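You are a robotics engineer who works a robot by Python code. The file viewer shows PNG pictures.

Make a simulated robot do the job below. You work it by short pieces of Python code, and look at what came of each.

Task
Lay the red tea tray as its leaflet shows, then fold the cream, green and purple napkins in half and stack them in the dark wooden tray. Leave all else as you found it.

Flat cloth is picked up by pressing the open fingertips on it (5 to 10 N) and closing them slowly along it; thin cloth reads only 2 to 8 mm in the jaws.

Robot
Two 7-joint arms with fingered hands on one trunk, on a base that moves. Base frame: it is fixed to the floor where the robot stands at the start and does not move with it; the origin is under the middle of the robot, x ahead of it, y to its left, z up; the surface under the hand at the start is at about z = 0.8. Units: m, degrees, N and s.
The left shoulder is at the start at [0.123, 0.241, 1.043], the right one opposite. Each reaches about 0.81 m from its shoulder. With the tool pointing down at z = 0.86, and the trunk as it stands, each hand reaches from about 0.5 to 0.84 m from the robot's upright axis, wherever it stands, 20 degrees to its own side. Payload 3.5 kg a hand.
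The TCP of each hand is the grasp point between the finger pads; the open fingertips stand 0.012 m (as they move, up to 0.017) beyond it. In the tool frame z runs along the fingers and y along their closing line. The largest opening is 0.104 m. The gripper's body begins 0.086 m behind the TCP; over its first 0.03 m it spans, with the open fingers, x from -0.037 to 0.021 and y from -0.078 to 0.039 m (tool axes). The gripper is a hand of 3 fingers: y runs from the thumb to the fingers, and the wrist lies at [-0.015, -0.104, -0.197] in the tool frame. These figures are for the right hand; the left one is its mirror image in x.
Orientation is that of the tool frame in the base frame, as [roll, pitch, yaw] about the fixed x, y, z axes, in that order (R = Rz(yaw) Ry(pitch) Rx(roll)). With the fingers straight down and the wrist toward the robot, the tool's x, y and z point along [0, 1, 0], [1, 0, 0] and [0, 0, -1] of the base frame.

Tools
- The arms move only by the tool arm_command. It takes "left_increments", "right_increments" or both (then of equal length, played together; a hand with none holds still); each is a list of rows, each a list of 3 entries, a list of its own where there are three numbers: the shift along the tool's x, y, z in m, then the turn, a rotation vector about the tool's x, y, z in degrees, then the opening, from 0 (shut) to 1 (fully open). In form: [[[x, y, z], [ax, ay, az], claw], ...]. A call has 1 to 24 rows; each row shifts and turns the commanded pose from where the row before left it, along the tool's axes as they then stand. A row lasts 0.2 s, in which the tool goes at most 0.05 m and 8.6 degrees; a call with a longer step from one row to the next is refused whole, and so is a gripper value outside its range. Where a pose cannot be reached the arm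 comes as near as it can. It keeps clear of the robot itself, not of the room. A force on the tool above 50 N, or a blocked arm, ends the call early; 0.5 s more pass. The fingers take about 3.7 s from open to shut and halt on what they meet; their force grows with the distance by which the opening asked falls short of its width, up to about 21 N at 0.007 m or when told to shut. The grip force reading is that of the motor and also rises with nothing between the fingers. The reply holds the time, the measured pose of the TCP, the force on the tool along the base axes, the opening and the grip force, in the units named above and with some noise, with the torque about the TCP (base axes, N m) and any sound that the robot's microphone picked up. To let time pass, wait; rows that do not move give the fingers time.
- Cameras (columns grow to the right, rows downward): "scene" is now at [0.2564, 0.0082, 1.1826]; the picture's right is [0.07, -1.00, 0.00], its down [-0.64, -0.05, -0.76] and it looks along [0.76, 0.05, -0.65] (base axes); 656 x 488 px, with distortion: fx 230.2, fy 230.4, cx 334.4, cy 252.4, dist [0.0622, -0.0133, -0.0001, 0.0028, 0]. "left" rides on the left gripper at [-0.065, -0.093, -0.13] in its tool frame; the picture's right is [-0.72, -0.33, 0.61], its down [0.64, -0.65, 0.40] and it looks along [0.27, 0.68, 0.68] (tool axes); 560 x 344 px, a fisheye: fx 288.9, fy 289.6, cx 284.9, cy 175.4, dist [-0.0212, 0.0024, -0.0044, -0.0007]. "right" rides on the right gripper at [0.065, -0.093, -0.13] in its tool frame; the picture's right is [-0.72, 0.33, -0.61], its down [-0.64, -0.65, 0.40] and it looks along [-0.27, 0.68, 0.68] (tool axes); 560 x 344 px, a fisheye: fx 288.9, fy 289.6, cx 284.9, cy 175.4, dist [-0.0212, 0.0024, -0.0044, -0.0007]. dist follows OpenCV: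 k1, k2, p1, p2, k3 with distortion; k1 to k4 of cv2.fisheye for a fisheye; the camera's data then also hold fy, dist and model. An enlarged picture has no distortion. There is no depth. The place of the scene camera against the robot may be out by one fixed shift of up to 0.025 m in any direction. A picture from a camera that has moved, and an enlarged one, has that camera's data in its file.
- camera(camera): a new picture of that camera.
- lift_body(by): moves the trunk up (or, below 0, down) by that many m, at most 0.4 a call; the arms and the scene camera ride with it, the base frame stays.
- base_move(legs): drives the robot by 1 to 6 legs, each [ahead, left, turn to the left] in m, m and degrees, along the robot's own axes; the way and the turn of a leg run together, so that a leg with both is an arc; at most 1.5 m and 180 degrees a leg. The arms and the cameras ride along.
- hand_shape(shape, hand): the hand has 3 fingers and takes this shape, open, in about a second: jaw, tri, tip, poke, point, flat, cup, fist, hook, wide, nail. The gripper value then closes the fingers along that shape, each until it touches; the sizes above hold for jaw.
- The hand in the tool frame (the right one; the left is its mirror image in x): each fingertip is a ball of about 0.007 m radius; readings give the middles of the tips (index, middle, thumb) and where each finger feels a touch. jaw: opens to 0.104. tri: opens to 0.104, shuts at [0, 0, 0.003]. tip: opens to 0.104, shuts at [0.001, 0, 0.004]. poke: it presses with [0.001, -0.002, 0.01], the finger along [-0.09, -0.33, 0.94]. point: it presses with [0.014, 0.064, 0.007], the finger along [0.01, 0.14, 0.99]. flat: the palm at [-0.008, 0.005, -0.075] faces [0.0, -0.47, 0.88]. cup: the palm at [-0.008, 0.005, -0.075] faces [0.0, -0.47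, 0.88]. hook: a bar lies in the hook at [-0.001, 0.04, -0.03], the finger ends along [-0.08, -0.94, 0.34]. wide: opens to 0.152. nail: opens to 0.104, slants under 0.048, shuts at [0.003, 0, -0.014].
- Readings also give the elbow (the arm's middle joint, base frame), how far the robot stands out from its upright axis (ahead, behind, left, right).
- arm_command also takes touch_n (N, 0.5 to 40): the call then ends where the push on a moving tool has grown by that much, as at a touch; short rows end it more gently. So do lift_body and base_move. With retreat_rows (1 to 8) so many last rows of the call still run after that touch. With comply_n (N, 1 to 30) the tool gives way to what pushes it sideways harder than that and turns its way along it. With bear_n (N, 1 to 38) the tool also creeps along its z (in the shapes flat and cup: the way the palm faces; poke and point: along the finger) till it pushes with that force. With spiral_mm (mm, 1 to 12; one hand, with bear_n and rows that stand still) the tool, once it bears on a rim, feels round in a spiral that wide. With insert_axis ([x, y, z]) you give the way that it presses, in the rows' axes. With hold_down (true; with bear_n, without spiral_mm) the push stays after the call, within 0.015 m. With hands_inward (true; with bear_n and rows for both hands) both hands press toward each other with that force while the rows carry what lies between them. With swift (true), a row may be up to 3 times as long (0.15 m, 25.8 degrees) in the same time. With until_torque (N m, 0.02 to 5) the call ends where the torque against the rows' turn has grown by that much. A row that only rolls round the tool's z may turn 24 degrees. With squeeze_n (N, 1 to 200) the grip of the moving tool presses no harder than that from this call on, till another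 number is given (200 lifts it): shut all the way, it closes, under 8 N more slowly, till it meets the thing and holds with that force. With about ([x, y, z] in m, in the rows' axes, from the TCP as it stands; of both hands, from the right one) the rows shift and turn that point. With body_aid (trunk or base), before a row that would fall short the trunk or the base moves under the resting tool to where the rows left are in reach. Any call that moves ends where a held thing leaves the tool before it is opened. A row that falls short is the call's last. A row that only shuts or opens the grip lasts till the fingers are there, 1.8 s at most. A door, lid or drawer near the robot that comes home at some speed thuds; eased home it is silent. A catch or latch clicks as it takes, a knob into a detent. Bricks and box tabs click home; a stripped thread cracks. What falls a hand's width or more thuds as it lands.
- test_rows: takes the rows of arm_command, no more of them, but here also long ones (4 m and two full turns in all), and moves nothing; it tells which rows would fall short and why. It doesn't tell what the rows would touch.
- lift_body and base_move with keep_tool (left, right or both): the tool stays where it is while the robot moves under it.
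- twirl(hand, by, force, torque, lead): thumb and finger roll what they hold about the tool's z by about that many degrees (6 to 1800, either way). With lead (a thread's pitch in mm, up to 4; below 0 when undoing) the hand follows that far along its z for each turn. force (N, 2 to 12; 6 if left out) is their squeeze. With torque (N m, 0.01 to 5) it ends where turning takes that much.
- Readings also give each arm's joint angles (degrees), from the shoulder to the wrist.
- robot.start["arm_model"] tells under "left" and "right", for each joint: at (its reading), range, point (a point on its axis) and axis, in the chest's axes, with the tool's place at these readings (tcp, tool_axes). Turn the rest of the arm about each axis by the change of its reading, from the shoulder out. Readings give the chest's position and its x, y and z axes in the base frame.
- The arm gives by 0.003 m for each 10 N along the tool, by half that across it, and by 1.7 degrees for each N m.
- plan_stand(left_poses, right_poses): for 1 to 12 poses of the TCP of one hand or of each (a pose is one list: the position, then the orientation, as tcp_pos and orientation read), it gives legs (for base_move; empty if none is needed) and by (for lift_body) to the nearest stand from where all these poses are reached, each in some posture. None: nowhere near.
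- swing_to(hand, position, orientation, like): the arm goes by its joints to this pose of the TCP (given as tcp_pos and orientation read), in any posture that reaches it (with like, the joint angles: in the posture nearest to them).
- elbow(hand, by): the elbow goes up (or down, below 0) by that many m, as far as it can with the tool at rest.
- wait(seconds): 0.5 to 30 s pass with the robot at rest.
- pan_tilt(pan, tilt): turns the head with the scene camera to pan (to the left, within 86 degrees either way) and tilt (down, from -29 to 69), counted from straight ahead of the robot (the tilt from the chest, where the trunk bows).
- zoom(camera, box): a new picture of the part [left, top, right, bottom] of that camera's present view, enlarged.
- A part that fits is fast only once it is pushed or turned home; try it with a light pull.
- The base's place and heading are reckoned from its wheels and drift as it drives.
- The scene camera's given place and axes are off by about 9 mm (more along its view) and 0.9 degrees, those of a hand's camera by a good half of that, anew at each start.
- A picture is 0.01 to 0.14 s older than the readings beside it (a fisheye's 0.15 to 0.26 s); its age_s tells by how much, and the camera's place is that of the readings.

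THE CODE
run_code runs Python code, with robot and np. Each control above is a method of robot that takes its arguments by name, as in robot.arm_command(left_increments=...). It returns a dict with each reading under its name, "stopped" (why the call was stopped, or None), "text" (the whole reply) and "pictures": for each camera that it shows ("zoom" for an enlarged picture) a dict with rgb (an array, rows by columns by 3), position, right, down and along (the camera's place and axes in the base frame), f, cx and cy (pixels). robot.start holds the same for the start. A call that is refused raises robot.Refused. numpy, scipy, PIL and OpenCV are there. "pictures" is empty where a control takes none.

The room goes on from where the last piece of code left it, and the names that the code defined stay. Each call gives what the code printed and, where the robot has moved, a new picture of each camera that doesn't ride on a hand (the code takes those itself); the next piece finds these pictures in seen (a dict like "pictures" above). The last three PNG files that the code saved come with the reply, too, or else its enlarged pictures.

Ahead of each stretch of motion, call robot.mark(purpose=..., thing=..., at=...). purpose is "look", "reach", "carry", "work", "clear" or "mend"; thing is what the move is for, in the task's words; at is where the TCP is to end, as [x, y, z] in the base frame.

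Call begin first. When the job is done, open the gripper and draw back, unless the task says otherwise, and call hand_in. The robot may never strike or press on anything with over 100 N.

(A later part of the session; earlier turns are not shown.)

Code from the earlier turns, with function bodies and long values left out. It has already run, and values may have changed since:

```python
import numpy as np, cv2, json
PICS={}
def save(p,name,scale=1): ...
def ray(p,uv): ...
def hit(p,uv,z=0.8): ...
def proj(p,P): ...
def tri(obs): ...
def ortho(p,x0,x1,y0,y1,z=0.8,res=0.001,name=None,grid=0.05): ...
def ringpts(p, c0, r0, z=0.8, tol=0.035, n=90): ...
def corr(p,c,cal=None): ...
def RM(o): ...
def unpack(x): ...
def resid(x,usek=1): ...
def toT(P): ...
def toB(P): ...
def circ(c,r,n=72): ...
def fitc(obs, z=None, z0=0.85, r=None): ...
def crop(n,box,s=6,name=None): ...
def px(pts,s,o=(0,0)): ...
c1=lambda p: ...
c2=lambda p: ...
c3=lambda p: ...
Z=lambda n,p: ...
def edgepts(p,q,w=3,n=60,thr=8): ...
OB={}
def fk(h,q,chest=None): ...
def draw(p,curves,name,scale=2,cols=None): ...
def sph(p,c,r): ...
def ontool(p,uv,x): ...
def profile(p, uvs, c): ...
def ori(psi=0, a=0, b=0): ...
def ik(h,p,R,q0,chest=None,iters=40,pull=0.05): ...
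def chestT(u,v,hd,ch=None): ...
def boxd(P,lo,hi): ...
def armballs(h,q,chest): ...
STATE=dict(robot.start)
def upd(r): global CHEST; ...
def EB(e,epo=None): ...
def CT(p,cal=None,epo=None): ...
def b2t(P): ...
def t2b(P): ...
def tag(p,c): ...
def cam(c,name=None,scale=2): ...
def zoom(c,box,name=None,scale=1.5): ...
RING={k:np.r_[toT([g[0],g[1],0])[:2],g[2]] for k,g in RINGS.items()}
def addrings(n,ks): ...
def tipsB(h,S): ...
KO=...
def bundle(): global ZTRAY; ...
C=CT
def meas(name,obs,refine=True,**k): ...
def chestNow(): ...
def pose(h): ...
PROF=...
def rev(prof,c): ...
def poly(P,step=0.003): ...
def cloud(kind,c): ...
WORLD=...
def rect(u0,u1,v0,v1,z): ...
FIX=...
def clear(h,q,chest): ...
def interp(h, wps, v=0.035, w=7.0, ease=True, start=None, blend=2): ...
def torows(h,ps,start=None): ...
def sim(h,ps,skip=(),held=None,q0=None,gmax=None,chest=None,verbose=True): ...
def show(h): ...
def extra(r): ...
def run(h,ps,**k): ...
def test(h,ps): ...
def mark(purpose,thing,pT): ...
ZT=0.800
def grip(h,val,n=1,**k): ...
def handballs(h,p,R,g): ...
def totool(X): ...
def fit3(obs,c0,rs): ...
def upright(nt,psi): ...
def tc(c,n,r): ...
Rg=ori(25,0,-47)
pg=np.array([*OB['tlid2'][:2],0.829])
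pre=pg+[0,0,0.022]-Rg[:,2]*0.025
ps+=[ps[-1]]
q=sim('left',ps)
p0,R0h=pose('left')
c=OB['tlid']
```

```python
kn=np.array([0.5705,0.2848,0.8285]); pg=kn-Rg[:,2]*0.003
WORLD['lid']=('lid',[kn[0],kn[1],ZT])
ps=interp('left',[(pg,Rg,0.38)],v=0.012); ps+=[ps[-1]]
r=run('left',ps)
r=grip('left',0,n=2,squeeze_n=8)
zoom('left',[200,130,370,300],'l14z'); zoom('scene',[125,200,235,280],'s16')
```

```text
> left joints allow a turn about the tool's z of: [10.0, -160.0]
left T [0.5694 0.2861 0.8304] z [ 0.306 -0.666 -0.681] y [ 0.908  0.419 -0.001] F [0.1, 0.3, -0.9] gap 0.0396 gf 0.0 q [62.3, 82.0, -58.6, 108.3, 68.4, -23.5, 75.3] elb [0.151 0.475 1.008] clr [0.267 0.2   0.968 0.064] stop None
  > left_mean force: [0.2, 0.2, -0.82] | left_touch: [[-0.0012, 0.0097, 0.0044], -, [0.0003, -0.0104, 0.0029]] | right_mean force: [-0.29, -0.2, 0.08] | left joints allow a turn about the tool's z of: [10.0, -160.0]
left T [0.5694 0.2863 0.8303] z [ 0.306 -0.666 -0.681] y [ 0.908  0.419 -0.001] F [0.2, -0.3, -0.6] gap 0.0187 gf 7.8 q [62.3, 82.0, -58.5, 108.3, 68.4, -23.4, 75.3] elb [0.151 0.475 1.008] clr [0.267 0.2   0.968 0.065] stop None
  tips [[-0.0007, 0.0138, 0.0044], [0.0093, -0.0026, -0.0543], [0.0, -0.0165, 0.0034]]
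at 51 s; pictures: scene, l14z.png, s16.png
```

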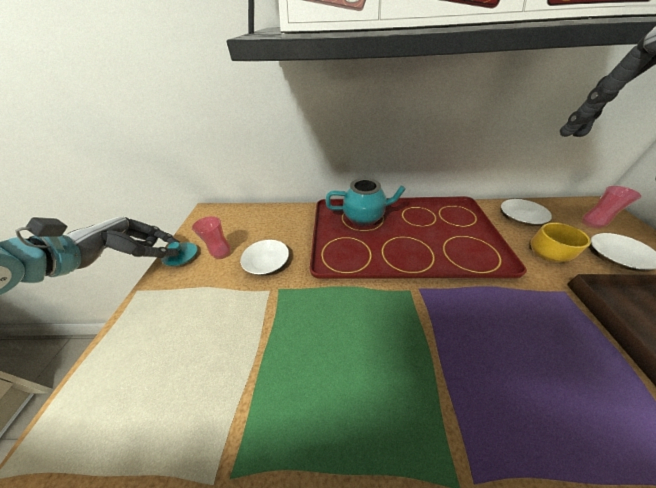

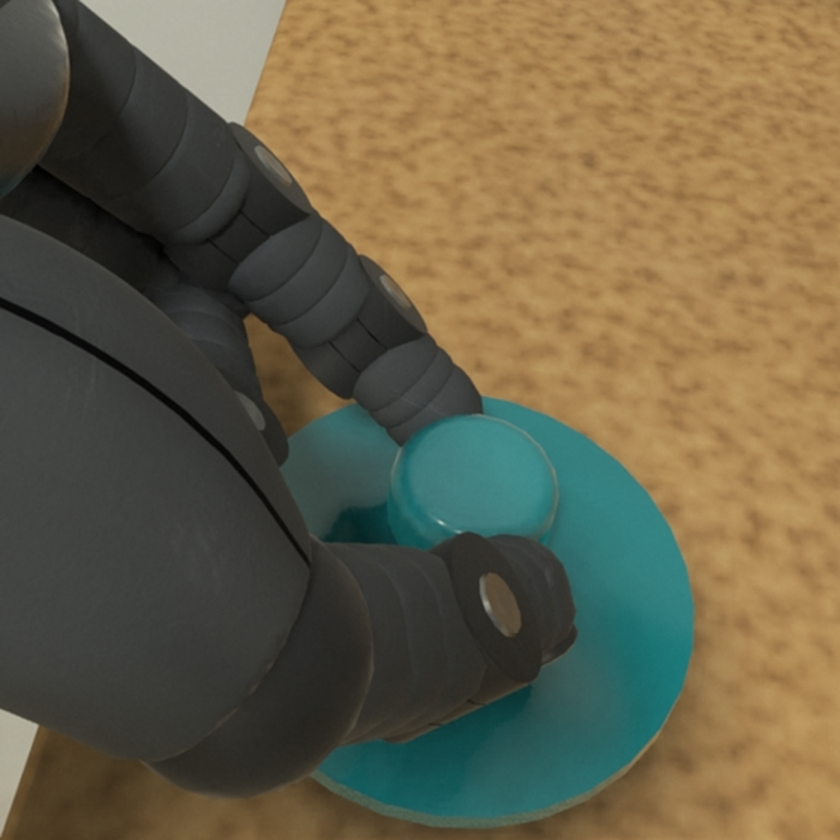

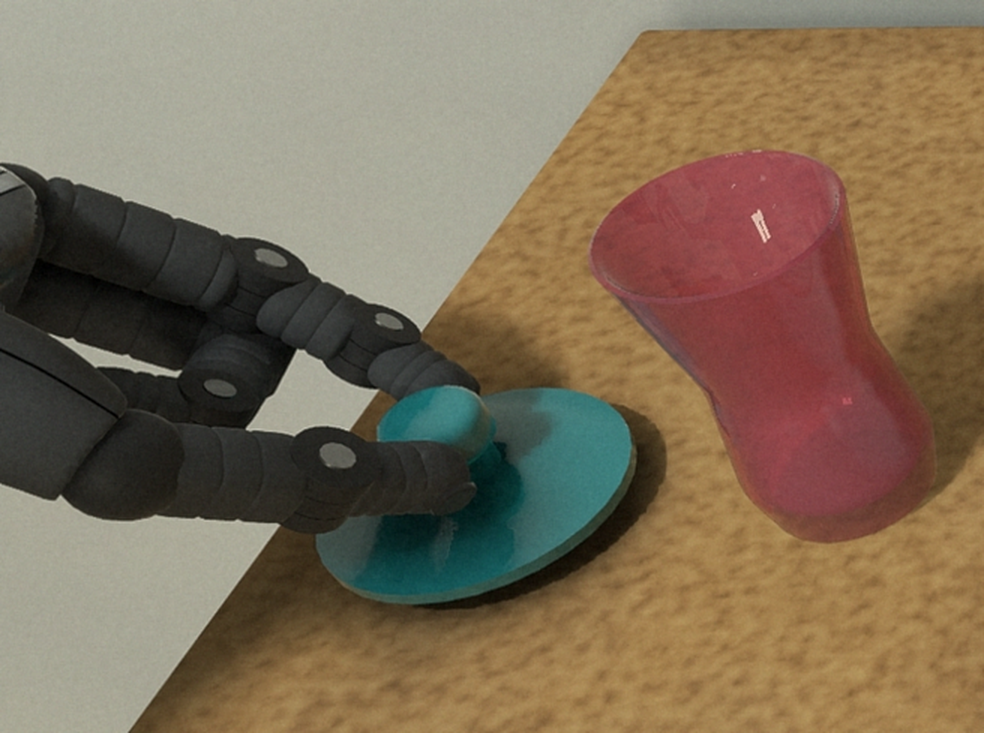

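```python
p0,R0h=pose('left'); lt=(np.array([0.5705,0.2845,0.8])-p0)@R0h   # lid bottom centre in tool
held=(cloud('lid',np.zeros(3))@R0h)+lt; held=np.vstack([held,circ([0,0,0],0.023)@R0h+lt]); del WORLD['lid']
Rp=ori(36,0,-47); SEAT=np.array([0.7015,-0.120,0.891]); pp=SEAT+[0,0,0.008]-Rp@lt
ps=interp('left',[(p0+[0.015,0.0,0.075],None,0,0.025),(np.array([0.66,0.19,0.932]),ori(28,0,-47),0),(pp+[0,0.05,0.003],Rp,0),(pp,Rp,0,0.015)],v=0.035,blend=3); ps+=[ps[-1]]
sim('left',ps,held=held); test('left',ps); print(pp)
```

```text
left 21 rows; ikerr 0.0000 q_end [ 91   4 -65  77  21 -75 116] qmin [ 63   4 -65  77  21 -75  71] qmax [ 91  82 -52 108  75 -25 116] 
   {'held-glass1': (0.0067, 4), 'held-strainer': (0.0089, 17), 'held-pot': (0.0098, 18), 'shelf': (0.0185, 13), 'table': (0.0287, 0), 'strainer': (0.031, 16), 'pot': (0.032, 16), 'glass1': (0.0337, 5)}
every row is in reach
left fingertips at the last pose, as now bent (base frame): [[0.7, 0.181, 0.927], [0.649, 0.191, 0.959], [0.683, 0.155, 0.927]]
[ 0.7001 -0.1185  0.9293]
at 51 s; pictures: scene
```

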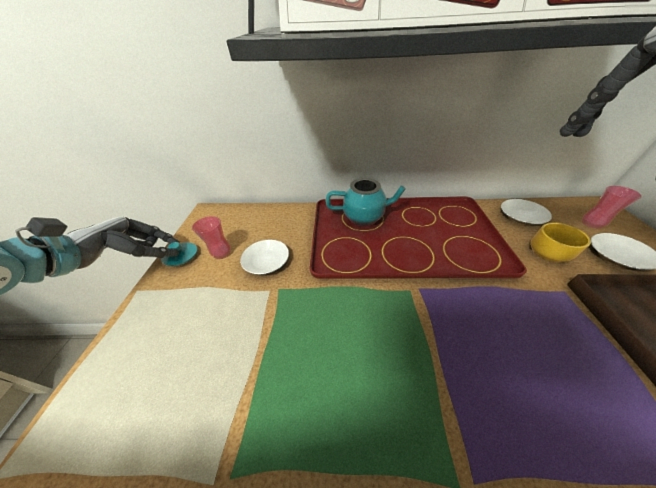

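```python
ps=interp('left',[(p0+[0.0,0.0,0.015],None,0,0.012),(p0+[0.055,0.01,0.085],None,0,0.03),(np.array([0.675,0.19,0.932]),ori(28,0,-47),0),(pp+[0,0.05,0.003],Rp,0),(pp,Rp,0,0.015)],v=0.035,blend=3); ps+=[ps[-1]]
sim('left',ps,held=held)
mark('carry','teapot lid',pp-[0,0,0.016])
r=run('left',ps); print(STATE['left_fingertips'])
zoom('left',[200,140,380,340],'l15z'); zoom('scene',[310,120,430,235],'s17')
```

```text
left 22 rows; ikerr 0.0000 q_end [ 91   4 -65  77  22 -75 116] qmin [ 63   4 -65  77  22 -75  65] qmax [ 91  82 -53 109  78 -24 116] 
   {'held-strainer': (0.0089, 18), 'held-pot': (0.0098, 19), 'shelf': (0.0185, 14), 'table': (0.0246, 0), 'held-glass1': (0.0271, 6), 'strainer': (0.031, 17), 'pot': (0.032, 17)}
  > left_touch: [[-0.0014, 0.0102, 0.0038], -, [-0.0019, -0.0107, 0.0024]] | left joints allow a turn about the tool's z of: [140.0, -60.0]
left T [ 0.7004 -0.1183  0.929 ] z [ 0.428 -0.595 -0.681] y [ 0.812  0.584 -0.   ] F [-0.1, 0.9, -1.5] gap 0.0187 gf 7.6 q [93.5, 5.6, -68.6, 77.0, 24.3, -73.7, 118.7] elb [0.392 0.182 0.984] clr [0.022 0.083 0.6   0.129] stop None
[[-0.0007, 0.0138, 0.0044], [0.009, -0.002, -0.0581], [-0.0012, -0.0173, 0.0031]]
at 55 s; pictures: scene, l15z.png, s17.png
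```

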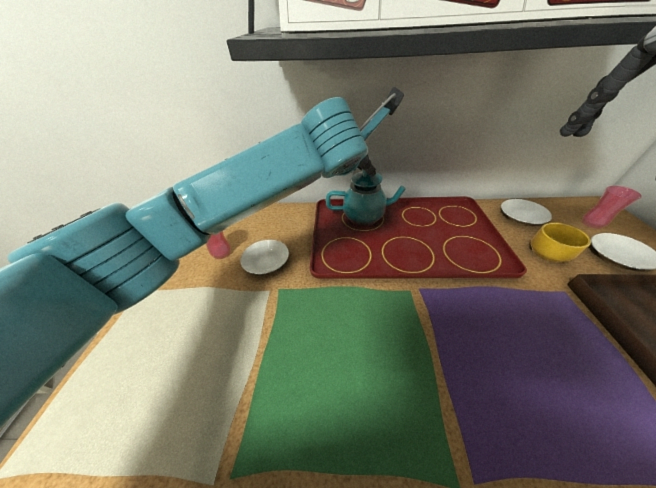

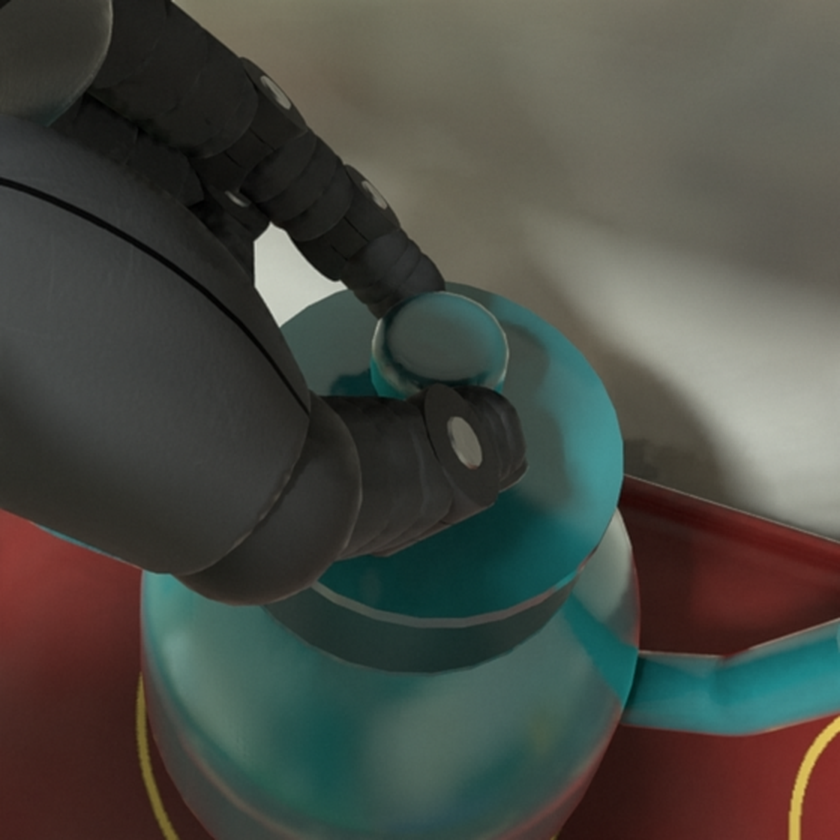

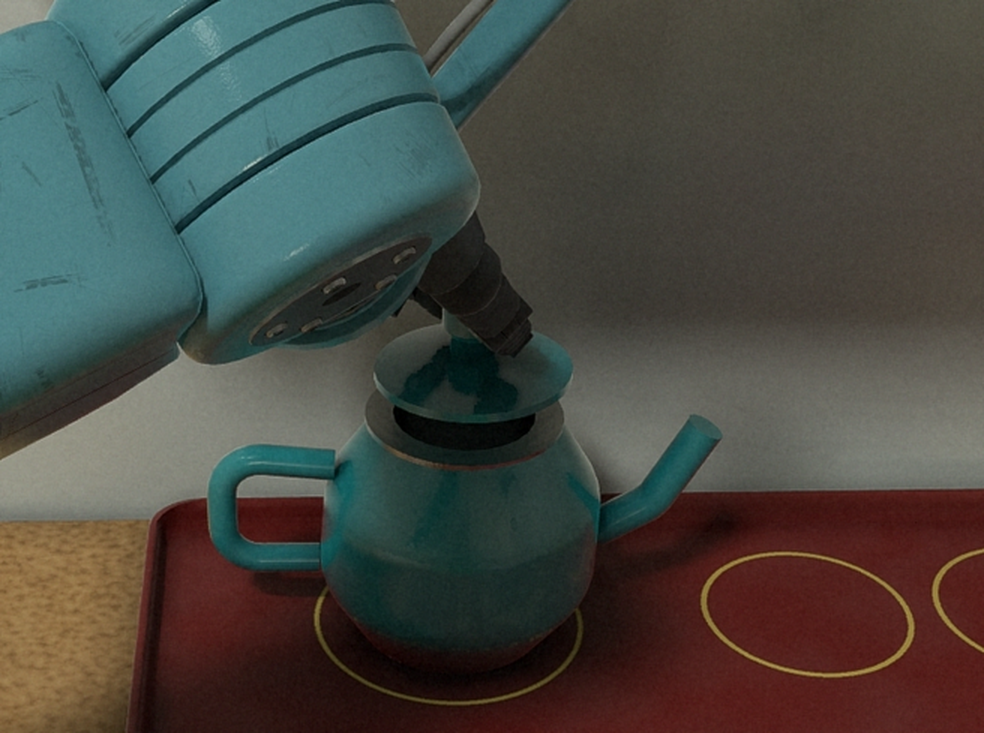

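```python
o1=[Z('l15z',[(280,325),(345,290),(470,288),(560,333),(623,455),(600,545),(520,602),(430,617),(330,590)]),Z('s17',[(374,368),(400,337),(548,338),(573,372),(540,404),(470,417),(400,397)])]
o2=[Z('l15z',[(265,608),(320,652),(415,673),(500,652),(560,605),(580,575)]),Z('s17',[(364,415),(385,446),(460,465),(535,453),(565,420),(375,391)])]
a,e=fitc(o1,z0=0.91);b,e2=fitc(o2,z0=0.891);print(a,e,b,e2)
print(fit3([(*o,0) for o in o1],a[:3],[(0.0335,0)]))
for i in (0,1): print(fitc(o1[i:i+1],z=a[2])[0],fitc(o2[i:i+1],z=0.891)[0])
```

```text
[ 0.703  -0.1222  0.9082  0.0333] 0.0005699069579087569 [ 0.7034 -0.1198  0.8901  0.0348] 0.0004899154671289451
(array([ 0.703 , -0.122 ,  0.9081]), array([0.0097, 0.0188, 0.9998]), np.float64(0.000475555600304231))
[ 0.703  -0.122   0.9082  0.0332] [ 0.703  -0.1194  0.891   0.0348]
[ 0.703  -0.1224  0.9082  0.0336] [ 0.7021 -0.1201  0.891   0.035 ]
at 55 s; pictures: none, as the robot has not moved
```

```python
p0,R0h=pose('left')
ps=interp('left',[(p0+[-0.0004,0.0022,-0.004],None,0),(p0+[-0.0004,0.0022,-0.02],None,0)],v=0.003,blend=1)
r=run('left',ps,touch_n=3); print(pose('left')[0]-p0)
zoom('left',[200,140,380,340],'l16z'); zoom('scene',[310,130,430,235],'s18')
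```

```text
> left_touch: [[-0.0004, 0.0103, 0.0044], -, [0.0005, -0.011, 0.0035]] | left joints allow a turn about the tool's z of: [140.0, -60.0] | stopped in row 7 (left hand): the force on the tool changed by as much as was asked; the commanded pose now lies on the row's line, as far along as the tool got
left T [ 0.6994 -0.1163  0.9141] z [ 0.428 -0.595 -0.681] y [ 0.812  0.584 -0.   ] F [-0.1, 1.1, 0.1] gap 0.0183 gf 7.9 q [91.6, 6.1, -68.8, 77.6, 22.8, -72.9, 119.2] elb [0.389 0.186 0.974] clr [0.036 0.084 0.602 0.119] stop stopped in row 7 (left hand): the force on the tool changed by as much as was asked; the commanded pose now lies on the row's line, as far along as the tool got
[-0.001   0.0021 -0.0149]
at 57 s; pictures: scene, l16z.png, s18.png
```

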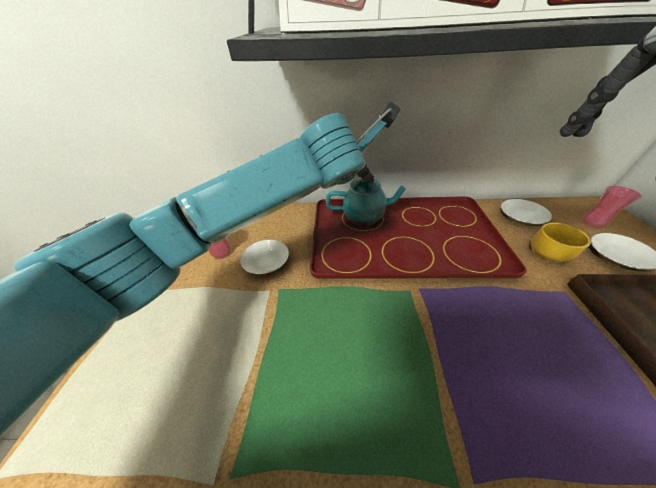

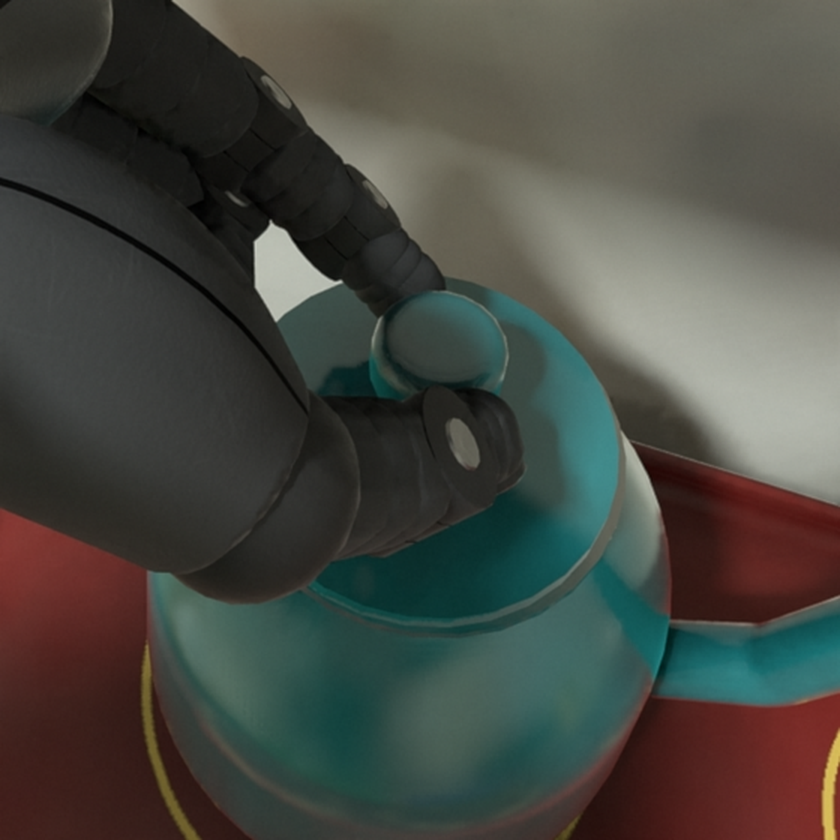

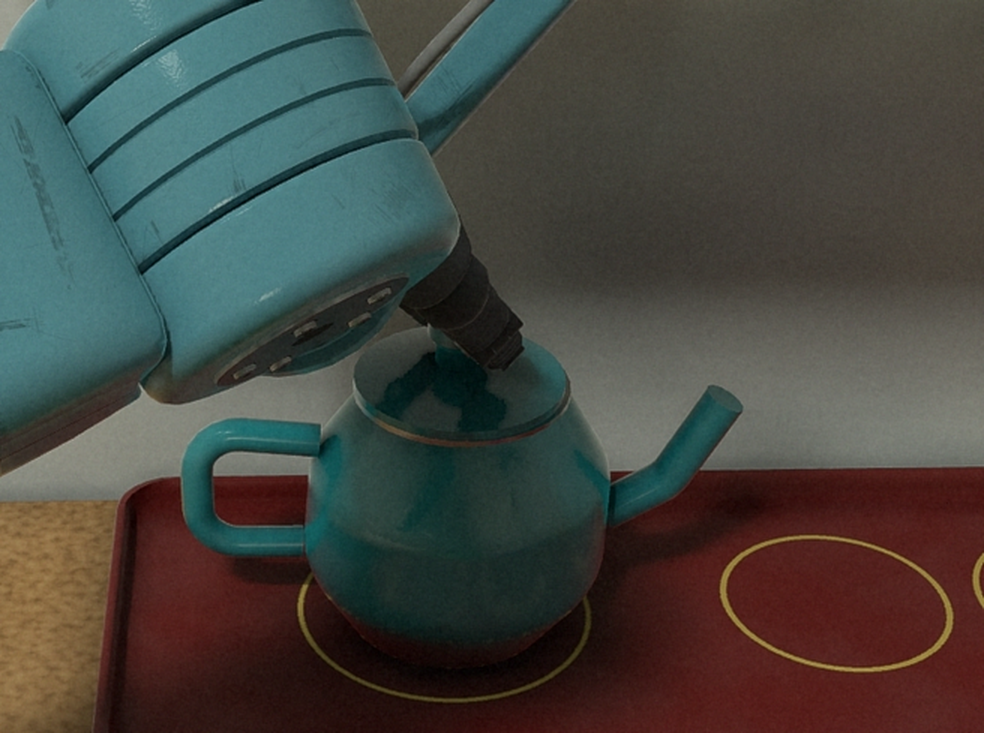

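```python
WORLD['lid']=('lid',[0.702,-0.12,0.884]); WORLD['glass1']=('glass',[0.58,0.199,ZT]); WORLD['saucer1']=('saucer',[0.554,0.096,ZT])
p0,R0h=pose('left')
park=np.array([0.55,0.10,0.90]); Rk=ori(-35,0,0)
mark('clear','teapot lid',park)
r=grip('left',0.42)
ps=interp('left',[(p0+[-0.015,0.025,0.010],None,0.45,0.015),(np.array([0.60,0.02,0.925]),ori(10,0,-35),0.7),(park,Rk,1.0)],v=0.035,blend=3); ps+=[ps[-1]]
sim('left',ps); test('left',ps)
r=run('left',ps)
mark('look','yellow bowl',pose('right')[0])
r=upd(robot.pan_tilt(pan=-30,tilt=45))
cam('scene','s19',2)
```

```text
> left_mean force: [-0.35, 1.0, -0.85] | right_mean force: [-0.52, -0.1, 0.11] | left joints allow a turn about the tool's z of: [140.0, -60.0]
left T [ 0.6996 -0.1164  0.9137] z [ 0.428 -0.595 -0.681] y [ 0.812  0.584 -0.   ] F [-0.5, 1.2, -1.3] gap 0.0433 gf 0.0 q [91.5, 6.1, -68.8, 77.6, 22.7, -72.9, 119.2] elb [0.388 0.185 0.974] clr [0.037 0.084 0.602 0.119] stop None
  tips [[0.0002, 0.029, 0.0044], [0.009, -0.004, -0.0468], [0.0003, -0.0293, 0.0021]]
left 18 rows; ikerr 0.0000 q_end [ 98  49 -69 109  75 -72  25] qmin [ 90   7 -69  79  23 -76  25] qmax [ 98  49 -63 109  75 -68 119] 
   {'lid': (0.0107, 0), 'strainer': (0.0153, 0), 'pot': (0.0163, 0), 'shelf': (0.0273, 3)}
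every row is in reach
left fingertips at the last pose, as now bent (base frame): [[0.493, 0.305, 0.897], [0.462, 0.321, 0.948], [0.435, 0.317, 0.898]]
  > left joints allow a turn about the tool's z of: [160.0, -180.0]
left T [0.5491 0.1    0.9017] z [-0.007  0.003 -1.   ] y [ 0.82  -0.572 -0.007] F [0.3, -0.5, -0.1] gap 0.0979 gf 0.0 q [97.8, 48.3, -67.6, 109.2, 74.5, -73.3, 24.7] elb [0.314 0.387 1.019] clr [0.087 0.188 0.814 0.164] stop None
at 64 s; pictures: scene, s19.png
```

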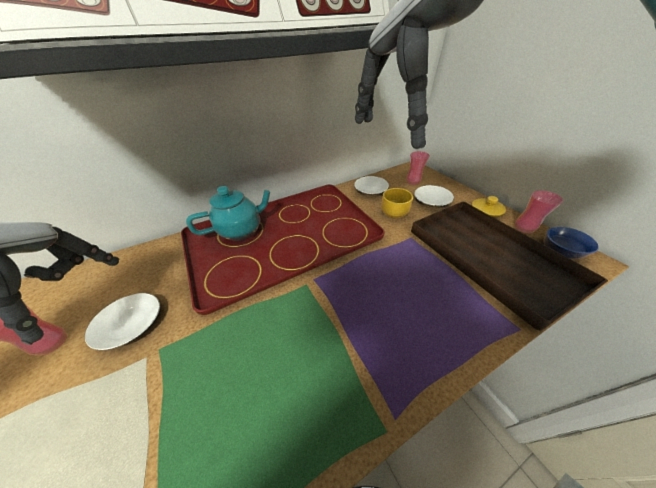

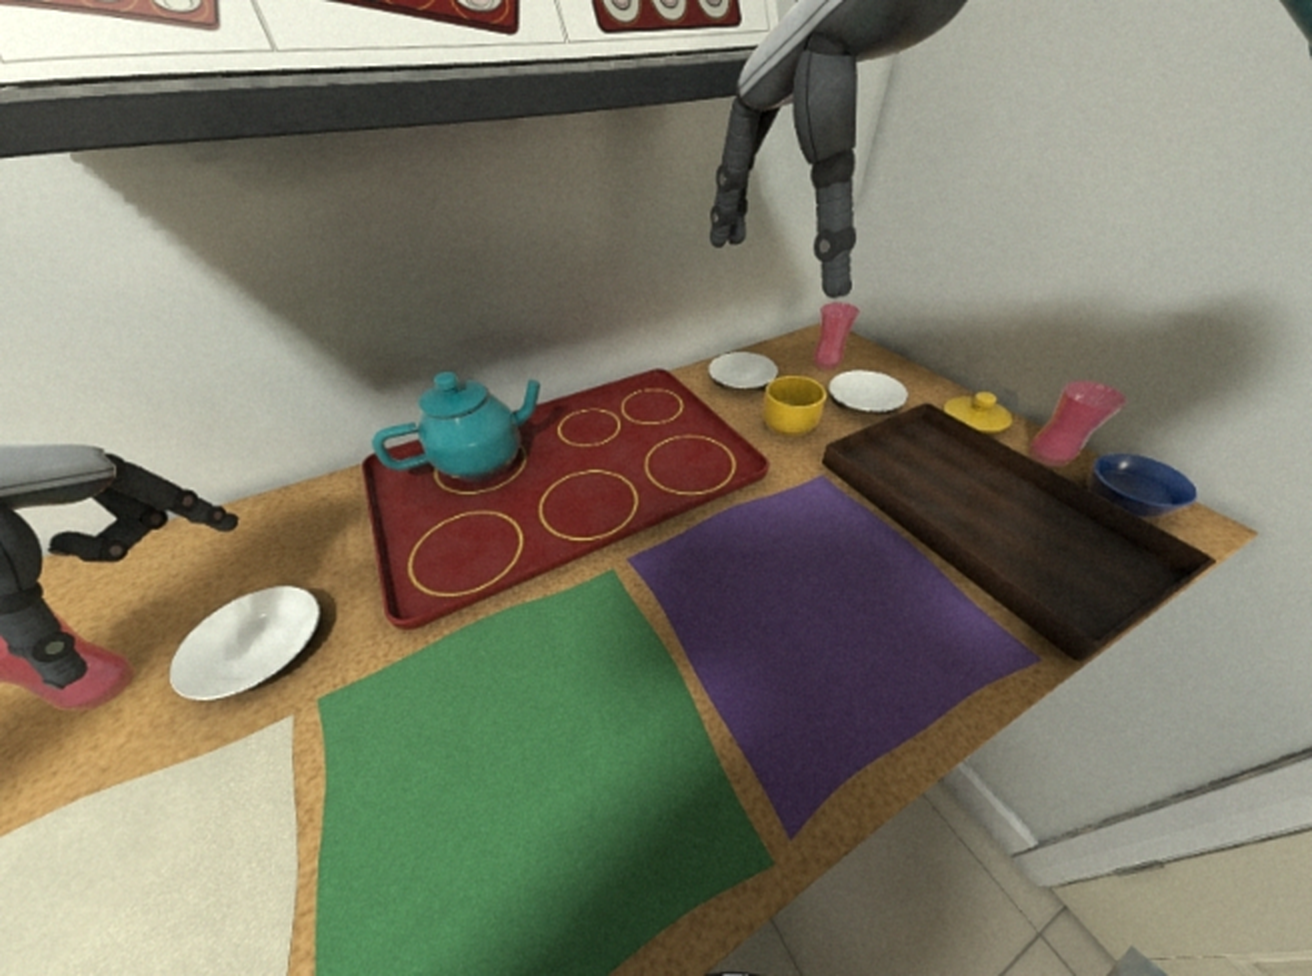

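```python
addrings('s19','BCDEF'); bundle()
zoom('scene',[345,140,465,230],'s19a'); zoom('scene',[460,170,610,275],'s19b'); zoom('scene',[400,190,625,340],'s19c')
PICS['s19d']=zoom('scene',[170,170,400,320])
```

```text
s19 B 90 [1.4979 1.1527 0.0679] 0.0005
s19 C 90 [ 1.5269  0.5246 -0.1068] 0.0006
s19 D 90 [1.1726 0.9811 0.1884] 0.0002
s19 E 90 [1.1095 0.6614 0.0886] 0.0003
s19 F 90 [1.3015 0.4504 0.0428] 0.0003
rms 0.34095495319414243 z 0.8032892435903001
scene [-0.8382 -0.8784  0.8392] [-3.9655  1.6159 -1.8637  3.2726 -0.7056 -8.8934]
left [ 0.2735 -0.1324  0.52  ] [-0.2298 -0.3667  5.1357]
right [-0.4506  0.0845 -0.2526] [0.9696 7.1031 5.4396]
[[ 0.6991 -0.1204  0.0514]
 [ 0.7002 -0.2612  0.0391]
 [ 0.6997 -0.3542  0.0411]
 [ 0.571  -0.0744  0.0523]
 [ 0.5703 -0.2052  0.0523]
 [ 0.5696 -0.3356  0.0523]] {0: (array([0., 0.]), np.float64(23.6)), 1: (array([-0.0003, -0.0011]), np.float64(23.413273578230314))}
at 64 s; pictures: s19a.png, s19b.png, s19c.png
```

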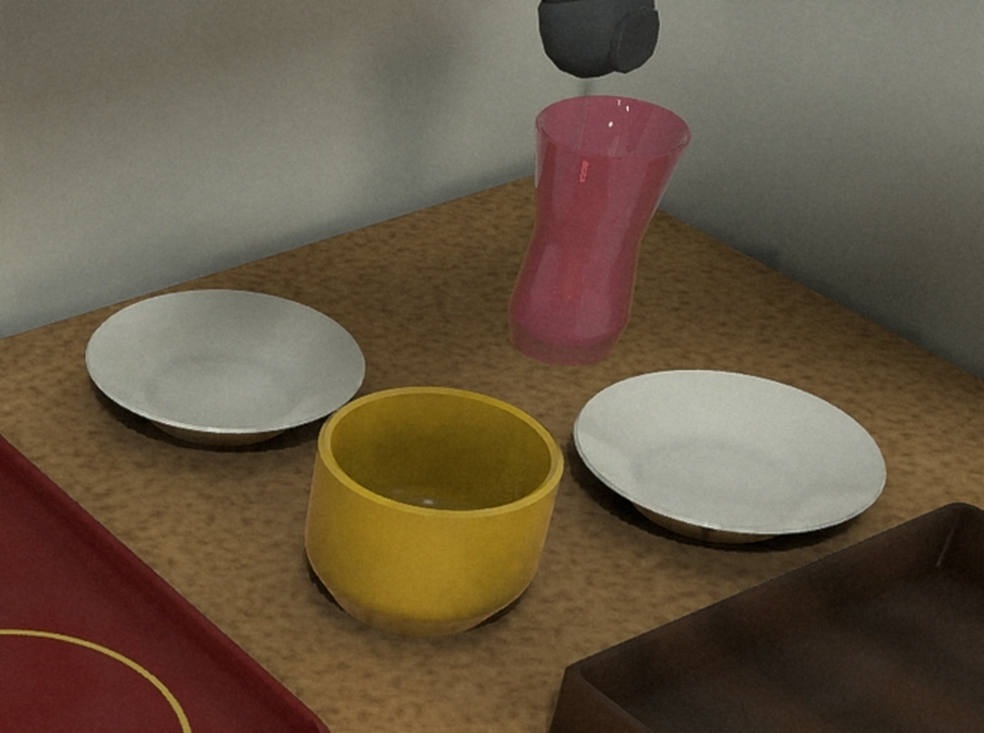

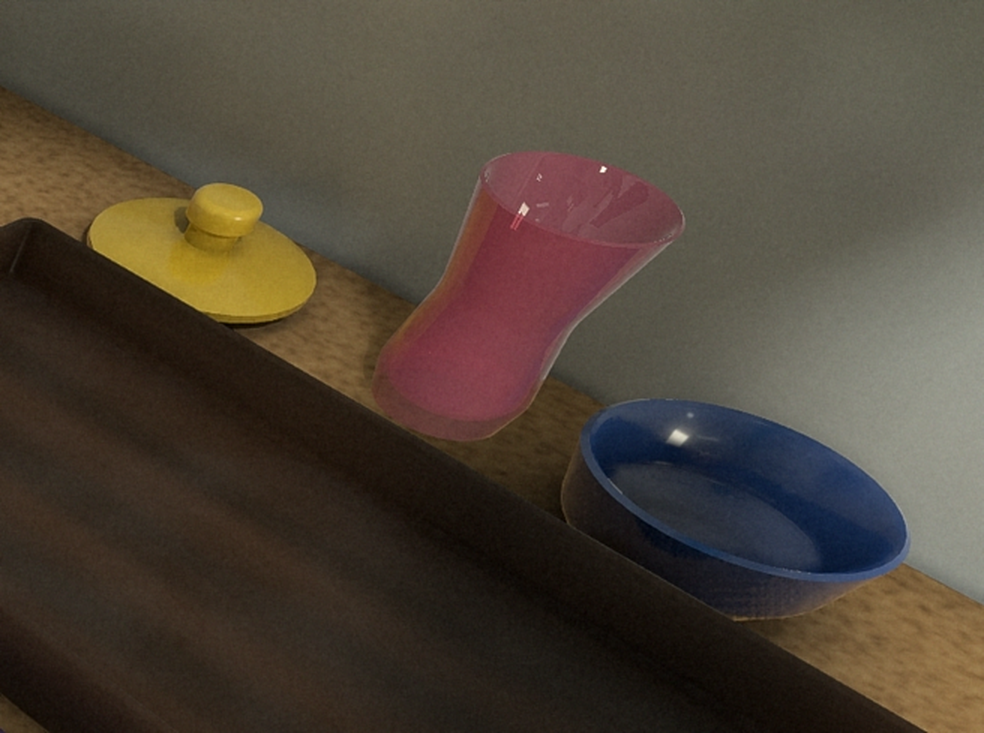

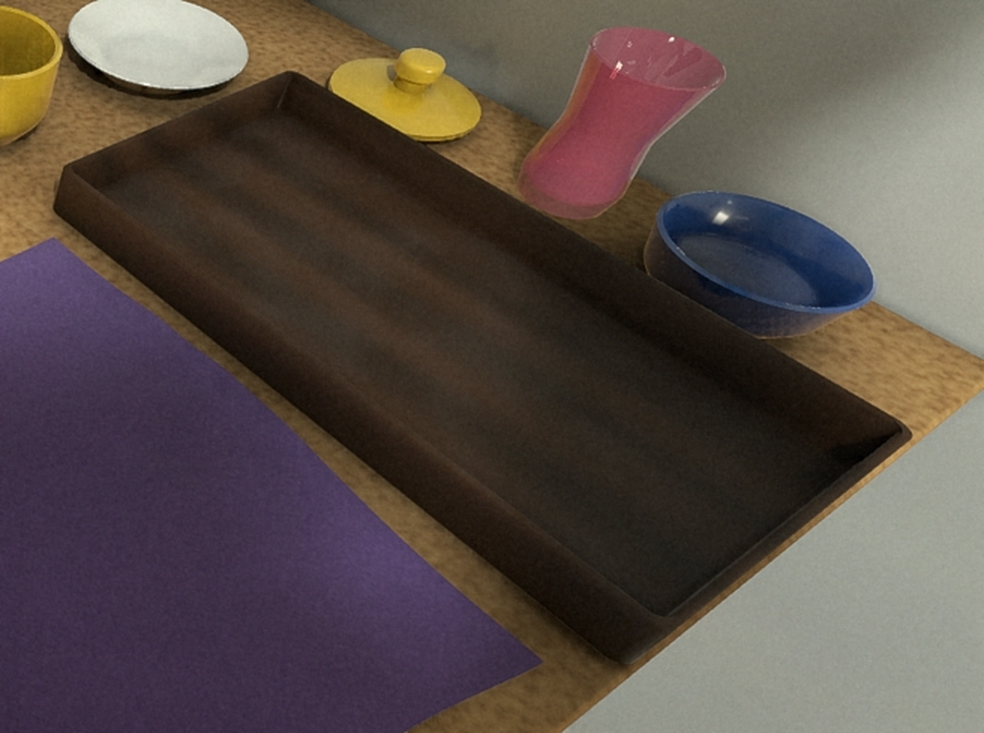

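```python
c2=lambda p:(C('s0'),px(p,5,(395,175))); c3=lambda p:(C('r0'),px(p,4,(170,55)))
meas('saucer2',[Z('s19a',[(86,355),(365,368),(205,289),(235,434)]),Z('s2a',[(87,495),(384,437),(280,386),(190,550)]),c3([(122,115),(304,172),(185,59),(245,224)])])
meas('saucer3',[Z('s19a',[(573,432),(886,468),(695,370),(760,536)]),Z('s2a',[(597,412),(875,395),(760,327),(720,478)]),c3([(288,430),(471,485),(355,353),(405,557)])])
meas('ybowl',[Z('s19a',[(318,440),(564,462),(420,387),(460,518)]),Z('s2a',[(346,510),(588,470),(495,422),(430,557)]),c3([(93,268),(261,308),(155,209),(200,372)])],refine=False)
meas('glass3',[Z('s19a',[(535,120),(691,135),(598,96),(630,158)]),Z('s2a',[(436,148),(585,125),(530,104),(490,168)]),c3([(480,207),(565,245),(503,187)])],refine=False)
meas('glass2',[Z('s19b',[(479,178),(686,222),(535,152),(635,247)]),Z('s2b',[(401,150),(557,158),(478,117),(480,189)])],refine=False,z=0.881)
meas('ylid',[Z('s19b',[(87,237),(316,278),(150,197),(250,317)]),Z('s2b',[(138,298),(335,298),(270,251),(255,350),(175,260)])],refine=False,z=0.811)
meas('bbowl',[Z('s19b',[(580,440),(910,540),(660,399),(835,581),(700,550)]),Z('s2b',[(559,350),(795,365),(665,293),(690,420)]),c3([(466,1100),(614,1095),(540,1009)])],refine=False)
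print('wood foot',hit(C('s19c'),px([(53,210),(627,666)],1.5),0.8))
for z in (0.82,0.824): print('wood rim',z,hit(C('s19c'),px([(64,166),(290,70),(912,433),(665,628)],1.5),z))
print('wood floor',hit(C('s19c'),px([(280,108)],1.5),0.805))
print('wall',hit(C('s19'),px([(1010,856),(930,800)],2),0),'table r edge',hit(C('s19b'),px([(0,86),(983,603)],1.5),0.8))
print('red rim',hit(C('s19'),px([(388,620),(365,465),(660,370),(768,465),(560,562)],2),0.815))
```

```text
saucer2    [ 0.6943 -0.5026  0.8161] r 0.0495 e 0.0008 | manual [ 0.6928 -0.5018  0.8169  0.0495]
saucer3    [ 0.5602 -0.6094  0.8155] r 0.0496 e 0.0008 | manual [ 0.5595 -0.6086  0.8161  0.0495]
ybowl      [ 0.571  -0.489   0.8488] r 0.0362 e 0.0008 | manual [ 0.571  -0.489   0.8488  0.0362]
glass3     [ 0.6653 -0.6406  0.8774] r 0.0264 e 0.0013 | manual [ 0.6653 -0.6406  0.8774  0.0264]
glass2     [ 0.3667 -0.6931  0.881 ] r 0.0255 e 0.0009 | manual [ 0.3667 -0.6931  0.881   0.0255]
ylid       [ 0.4541 -0.6861  0.811 ] r 0.0367 e 0.0011 | manual [ 0.4541 -0.6861  0.811   0.0367]
bbowl      [ 0.2886 -0.6862  0.8297] r 0.0389 e 0.0007 | manual [ 0.2886 -0.6862  0.8297  0.0389]
wood foot [[ 0.4901 -0.4707  0.8   ]
 [ 0.2075 -0.4722  0.8   ]]
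wood rim 0.82 [[ 0.4971 -0.4787  0.82  ]
 [ 0.496  -0.6411  0.82  ]
 [ 0.2075 -0.6397  0.82  ]
 [ 0.2091 -0.4767  0.82  ]]
wood rim 0.824 [[ 0.4938 -0.4744  0.824 ]
 [ 0.4927 -0.6349  0.824 ]
 [ 0.2076 -0.6336  0.824 ]
 [ 0.2091 -0.4724  0.824 ]]
wood floor [[ 0.4865 -0.6296  0.805 ]]
wall [[ 0.0423 -0.7462  0.    ]
 [ 0.1755 -0.692   0.    ]] table r edge [[ 0.5843 -0.7409  0.8   ]
 [ 0.233  -0.7421  0.8   ]]
red rim [[ 0.5165 -0.0004  0.815 ]
 [ 0.7488 -0.0038  0.815 ]
 [ 0.7588 -0.4     0.815 ]
 [ 0.5084 -0.4026  0.815 ]
 [ 0.4993 -0.1475  0.815 ]]
at 64 s; pictures: none, as the robot has not moved
```

```python
WV=-0.757
for n,k in [('saucer2','saucer'),('saucer3','saucer'),('ybowl','ybowl'),('glass3','glass'),('glass2','glass'),('ylid','ylid'),('bbowl','bbowl')]: WORLD[n]=(k,[*OB[n][:2],ZT])
PROF['ybowl']=[(0.027,0),(0.0362,0.012),(0.0362,0.049)];PROF['saucer']=[(0.025,0),(0.0493,0.017),(0.025,0.004),(0,0.004)];PROF['bbowl']=[(0.025,0),(0.034,0.01),(0.039,0.030)]
FIX['redrim']=np.vstack([rect(0.502,0.765,-0.404,-0.001,0.815),rect(0.506,0.761,-0.400,-0.005,0.813)]); FIX['woodrim']=np.vstack([rect(0.207,0.495,-0.637,-0.472,0.823),rect(0.212,0.49,-0.632,-0.477,0.823)])
h='right'; Rg=ori(-20,0,28); pg=np.array([0.571,-0.489,0.833]); pre=pg-Rg[:,2]*0.06
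ps=interp(h,[(np.array([0.52,-0.46,0.95]),ori(-15,0,18),0.95),(pre,Rg,0.92,0.025)],v=0.04,blend=3); ps+=[ps[-1]]
q=sim(h,ps); q=sim(h,interp(h,[(pg,Rg,0.92)],start=ps[-1],v=0.015),q0=q); test(h,ps)
pp=np.array([*RING['B'][:2],0.837]); held=(cloud('ybowl',np.array([0,0,-0.033]))@Rg)
ps2=interp(h,[(pg+[0,0,0.035],Rg,0.7),(pp+[0,-0.04,0.03],Rg,0.7),(pp,Rg,0.7),(pp,Rg,0.85),(pp-Rg[:,2]*0.05,Rg,0.85)],start=(pg,Rg,0.7),v=0.02); sim(h,ps2,q0=q,skip=('ybowl',),held=held)
mark('reach','yellow bowl',pg)
r=run(h,ps); print(STATE['right_fingertips'])
cam('right','r2',2); zoom('scene',[345,130,465,230],'s20')
```

```text
right 11 rows; ikerr 0.0000 q_end [  99   85  -79   96  -89   47 -141] qmin [  99   66  -80   96  -98   47 -141] qmax [ 124   86  -69  117  -89   96 -129] 
   {'shelf': (0.0263, 2), 'ybowl': (0.0347, 10)}
right 6 rows; ikerr 0.0000 q_end [  93   83  -82   98  -96   39 -133] qmin [  93   83  -82   96  -96   39 -140] qmax [  98   85  -80   98  -89   47 -133] 
   {'ybowl': (0.0044, 5), 'table': (0.0182, 5), 'woodrim': (0.0187, 5), 'saucer2': (0.0189, 5)}
every row is in reach
right fingertips at the last pose, as now bent (base frame): [[0.777, -0.238, 0.886], [0.779, -0.253, 0.877], [0.661, -0.251, 0.884]]
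right 20 rows; ikerr 0.0000 q_end [ 102   46  -82   86 -117   55 -105] qmin [  93   43  -83   83 -122   41 -134] qmax [ 102   83  -79   98  -95   55 -102] 
   {'held-redrim': (0.0195, 8), 'redrim': (0.0208, 16), 'shelf': (0.022, 19), 'table': (0.0278, 0), 'held-pot': (0.0278, 17), 'backwall': (0.0313, 16), 'woodrim': (0.0321, 0), 'saucer2': (0.0334, 0), 'held-saucer3': (0.0357, 0), 'held-saucer2': (0.0372, 4), 'held-woodrim': (0.0399, 0)}
  > right joints allow a turn about the tool's z of: [130.0, -10.0]
right T [ 0.5616 -0.5159  0.8856] z [ 0.158  0.437 -0.885] y [ 0.941 -0.339  0.   ] F [-2.7, -1.1, 1.4] gap 0.0931 gf 0.1 q [96.6, 85.3, -77.2, 95.4, -88.9, 47.9, -141.1] elb [ 0.149 -0.6    1.04 ] clr [0.106 0.192 0.102 0.141] stop None
[[0.0057, 0.0542, 0.0036], [-0.0106, 0.0553, 0.0038], [0.0002, -0.0558, 0.0014]]
at 67 s; pictures: scene, r2.png, s20.png
```

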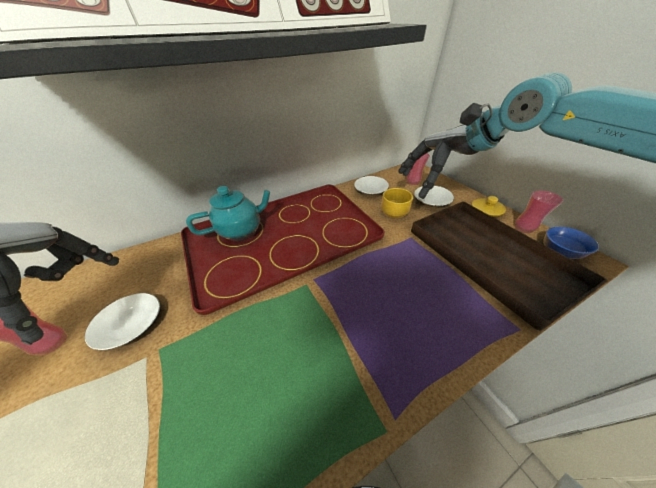

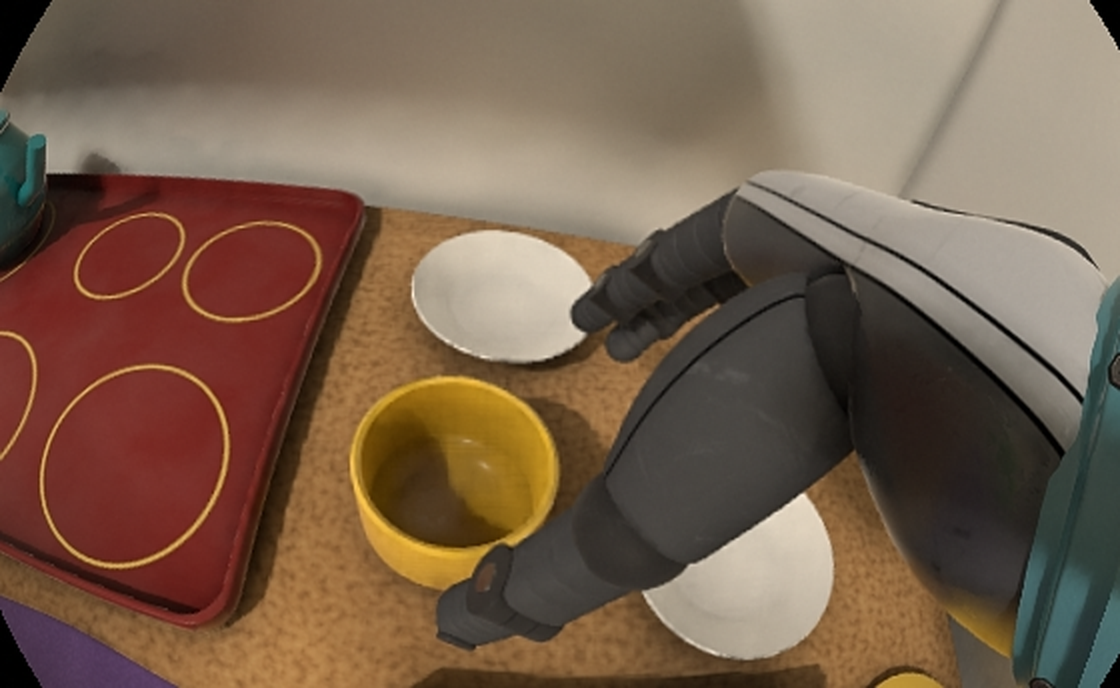

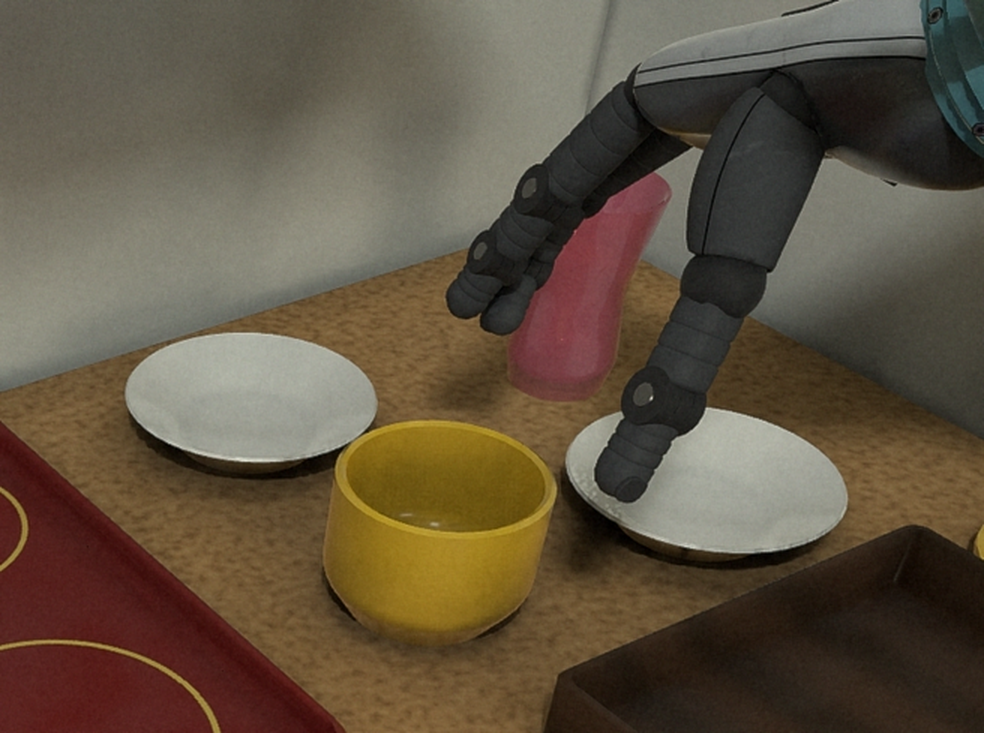

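```python
addrings('r2','BCF'); tr=tipsB('right',STATE)
KO+=[('s20',tr[0],px([467,298],1.5)),('s20',tr[1],px([501,314],1.5)),('s20',tr[2],px([620,474],1.5)),('r2',tr[0],px([591,314],2)),('r2',tr[1],px([626,343],2)),('r2',tr[2],px([464,615],2))]
bundle()
for v,X,uv in KO[-6:]: print(v,(proj(CT(v),b2t(X))[0]-uv).round(1),end='; ')
print()
R2=lambda n,p:(C(n),px(p,2))
meas('ybowl',[Z('s19a',[(318,440),(564,462),(420,387),(460,518)]),R2('r2',[(351,462),(559,468),(450,377),(450,555),(390,530),(525,403)])],refine=False)
meas('saucer2',[Z('s19a',[(86,355),(365,368),(205,289),(235,434)]),R2('r2',[(411,285),(495,230),(512,362),(580,272),(440,338)])])
meas('saucer3',[Z('s19a',[(573,432),(886,468),(695,370),(760,536)]),R2('r2',[(645,595),(740,659),(833,570),(805,495),(805,630)])],refine=False)
```

```text
r2 B 90 [0.6831 2.1244 0.0963] 0.0001
r2 C 90 [1.163  1.8117 0.2131] 0.0001
r2 F 90 [0.4542 1.8409 0.2032] 0.0001
rms 0.3472539054841536 z 0.8039124905916126
scene [-0.8201 -0.9017  0.7991] [-4.2325  1.6961 -2.1201  3.8626 -1.4478 -8.8299]
left [ 0.2462 -0.1354  0.477 ] [-0.2511 -0.9127  4.9893]
right [-0.271  -0.0152 -0.2548] [1.8193 7.9249 6.8799]
[[ 0.6989 -0.1207  0.0514]
 [ 0.7001 -0.2614  0.0391]
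 [ 0.6997 -0.3542  0.0411]
 [ 0.5708 -0.075   0.0522]
 [ 0.5703 -0.2056  0.0523]
 [ 0.5697 -0.3359  0.0522]] {0: (array([0., 0.]), np.float64(23.6)), 1: (array([-0.0006, -0.001 ]), np.float64(23.43890130780412))}
s20 [ 0.8 -2.7]; s20 [ 1. -3.]; s20 [ 2.4 -6.4]; r2 [-0.4  0.3]; r2 [-1.3  0.2]; r2 [2.2 0.4]; 
ybowl      [ 0.5728 -0.4894  0.8484] r 0.0358 e 0.0007 | manual [ 0.5728 -0.4894  0.8484  0.0358]
saucer2    [ 0.6941 -0.5017  0.8172] r 0.0493 e 0.0007 | manual [ 0.6932 -0.5011  0.8181  0.0487]
saucer3    [ 0.5615 -0.6099  0.815 ] r 0.0494 e 0.0010 | manual [ 0.5615 -0.6099  0.815   0.0494]
at 67 s; pictures: none, as the robot has not moved
```

```python
h='right'; pg=np.array([0.5725,-0.4894,0.834])
r=run(h,interp(h,[(pg,Rg,0.9)],v=0.018)+[(pg,Rg,0.9)])
r=grip(h,0,n=2,squeeze_n=12)
cam('right','r3',2); zoom('scene',[345,140,465,230],'s21')
```

```text
> right joints allow a turn about the tool's z of: [130.0, -10.0]
right T [ 0.573  -0.4883  0.8341] z [ 0.164  0.443 -0.881] y [ 0.938 -0.348  0.   ] F [-2.8, -1.6, 1.4] gap 0.0935 gf 0.0 q [90.9, 82.2, -80.2, 97.4, -96.6, 39.3, -133.0] elb [ 0.163 -0.597  1.029] clr [0.136 0.182 0.105 0.089] stop None
  > left_mean force: [0.35, -0.23, -0.26] | right_mean force: [-2.96, -1.61, 1.53] | right_touch: [[0.0057, 0.0336, 0.0041], [-0.0095, 0.0327, 0.0051], [0.0004, -0.037, 0.0031]] | right joints allow a turn about the tool's z of: [130.0, -10.0]
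right T [ 0.573  -0.4886  0.8342] z [ 0.165  0.443 -0.881] y [ 0.938 -0.347  0.002] F [-2.6, -1.5, 1.4] gap 0.064 gf 11.6 q [91.0, 82.3, -80.2, 97.4, -96.6, 39.3, -133.0] elb [ 0.163 -0.597  1.029] clr [0.135 0.182 0.105 0.089] stop None
  tips [[0.0055, 0.0368, 0.0042], [-0.0111, 0.0369, 0.0039], [-0.0002, -0.0422, 0.0035]]
at 70 s; pictures: scene, r3.png, s21.png
```

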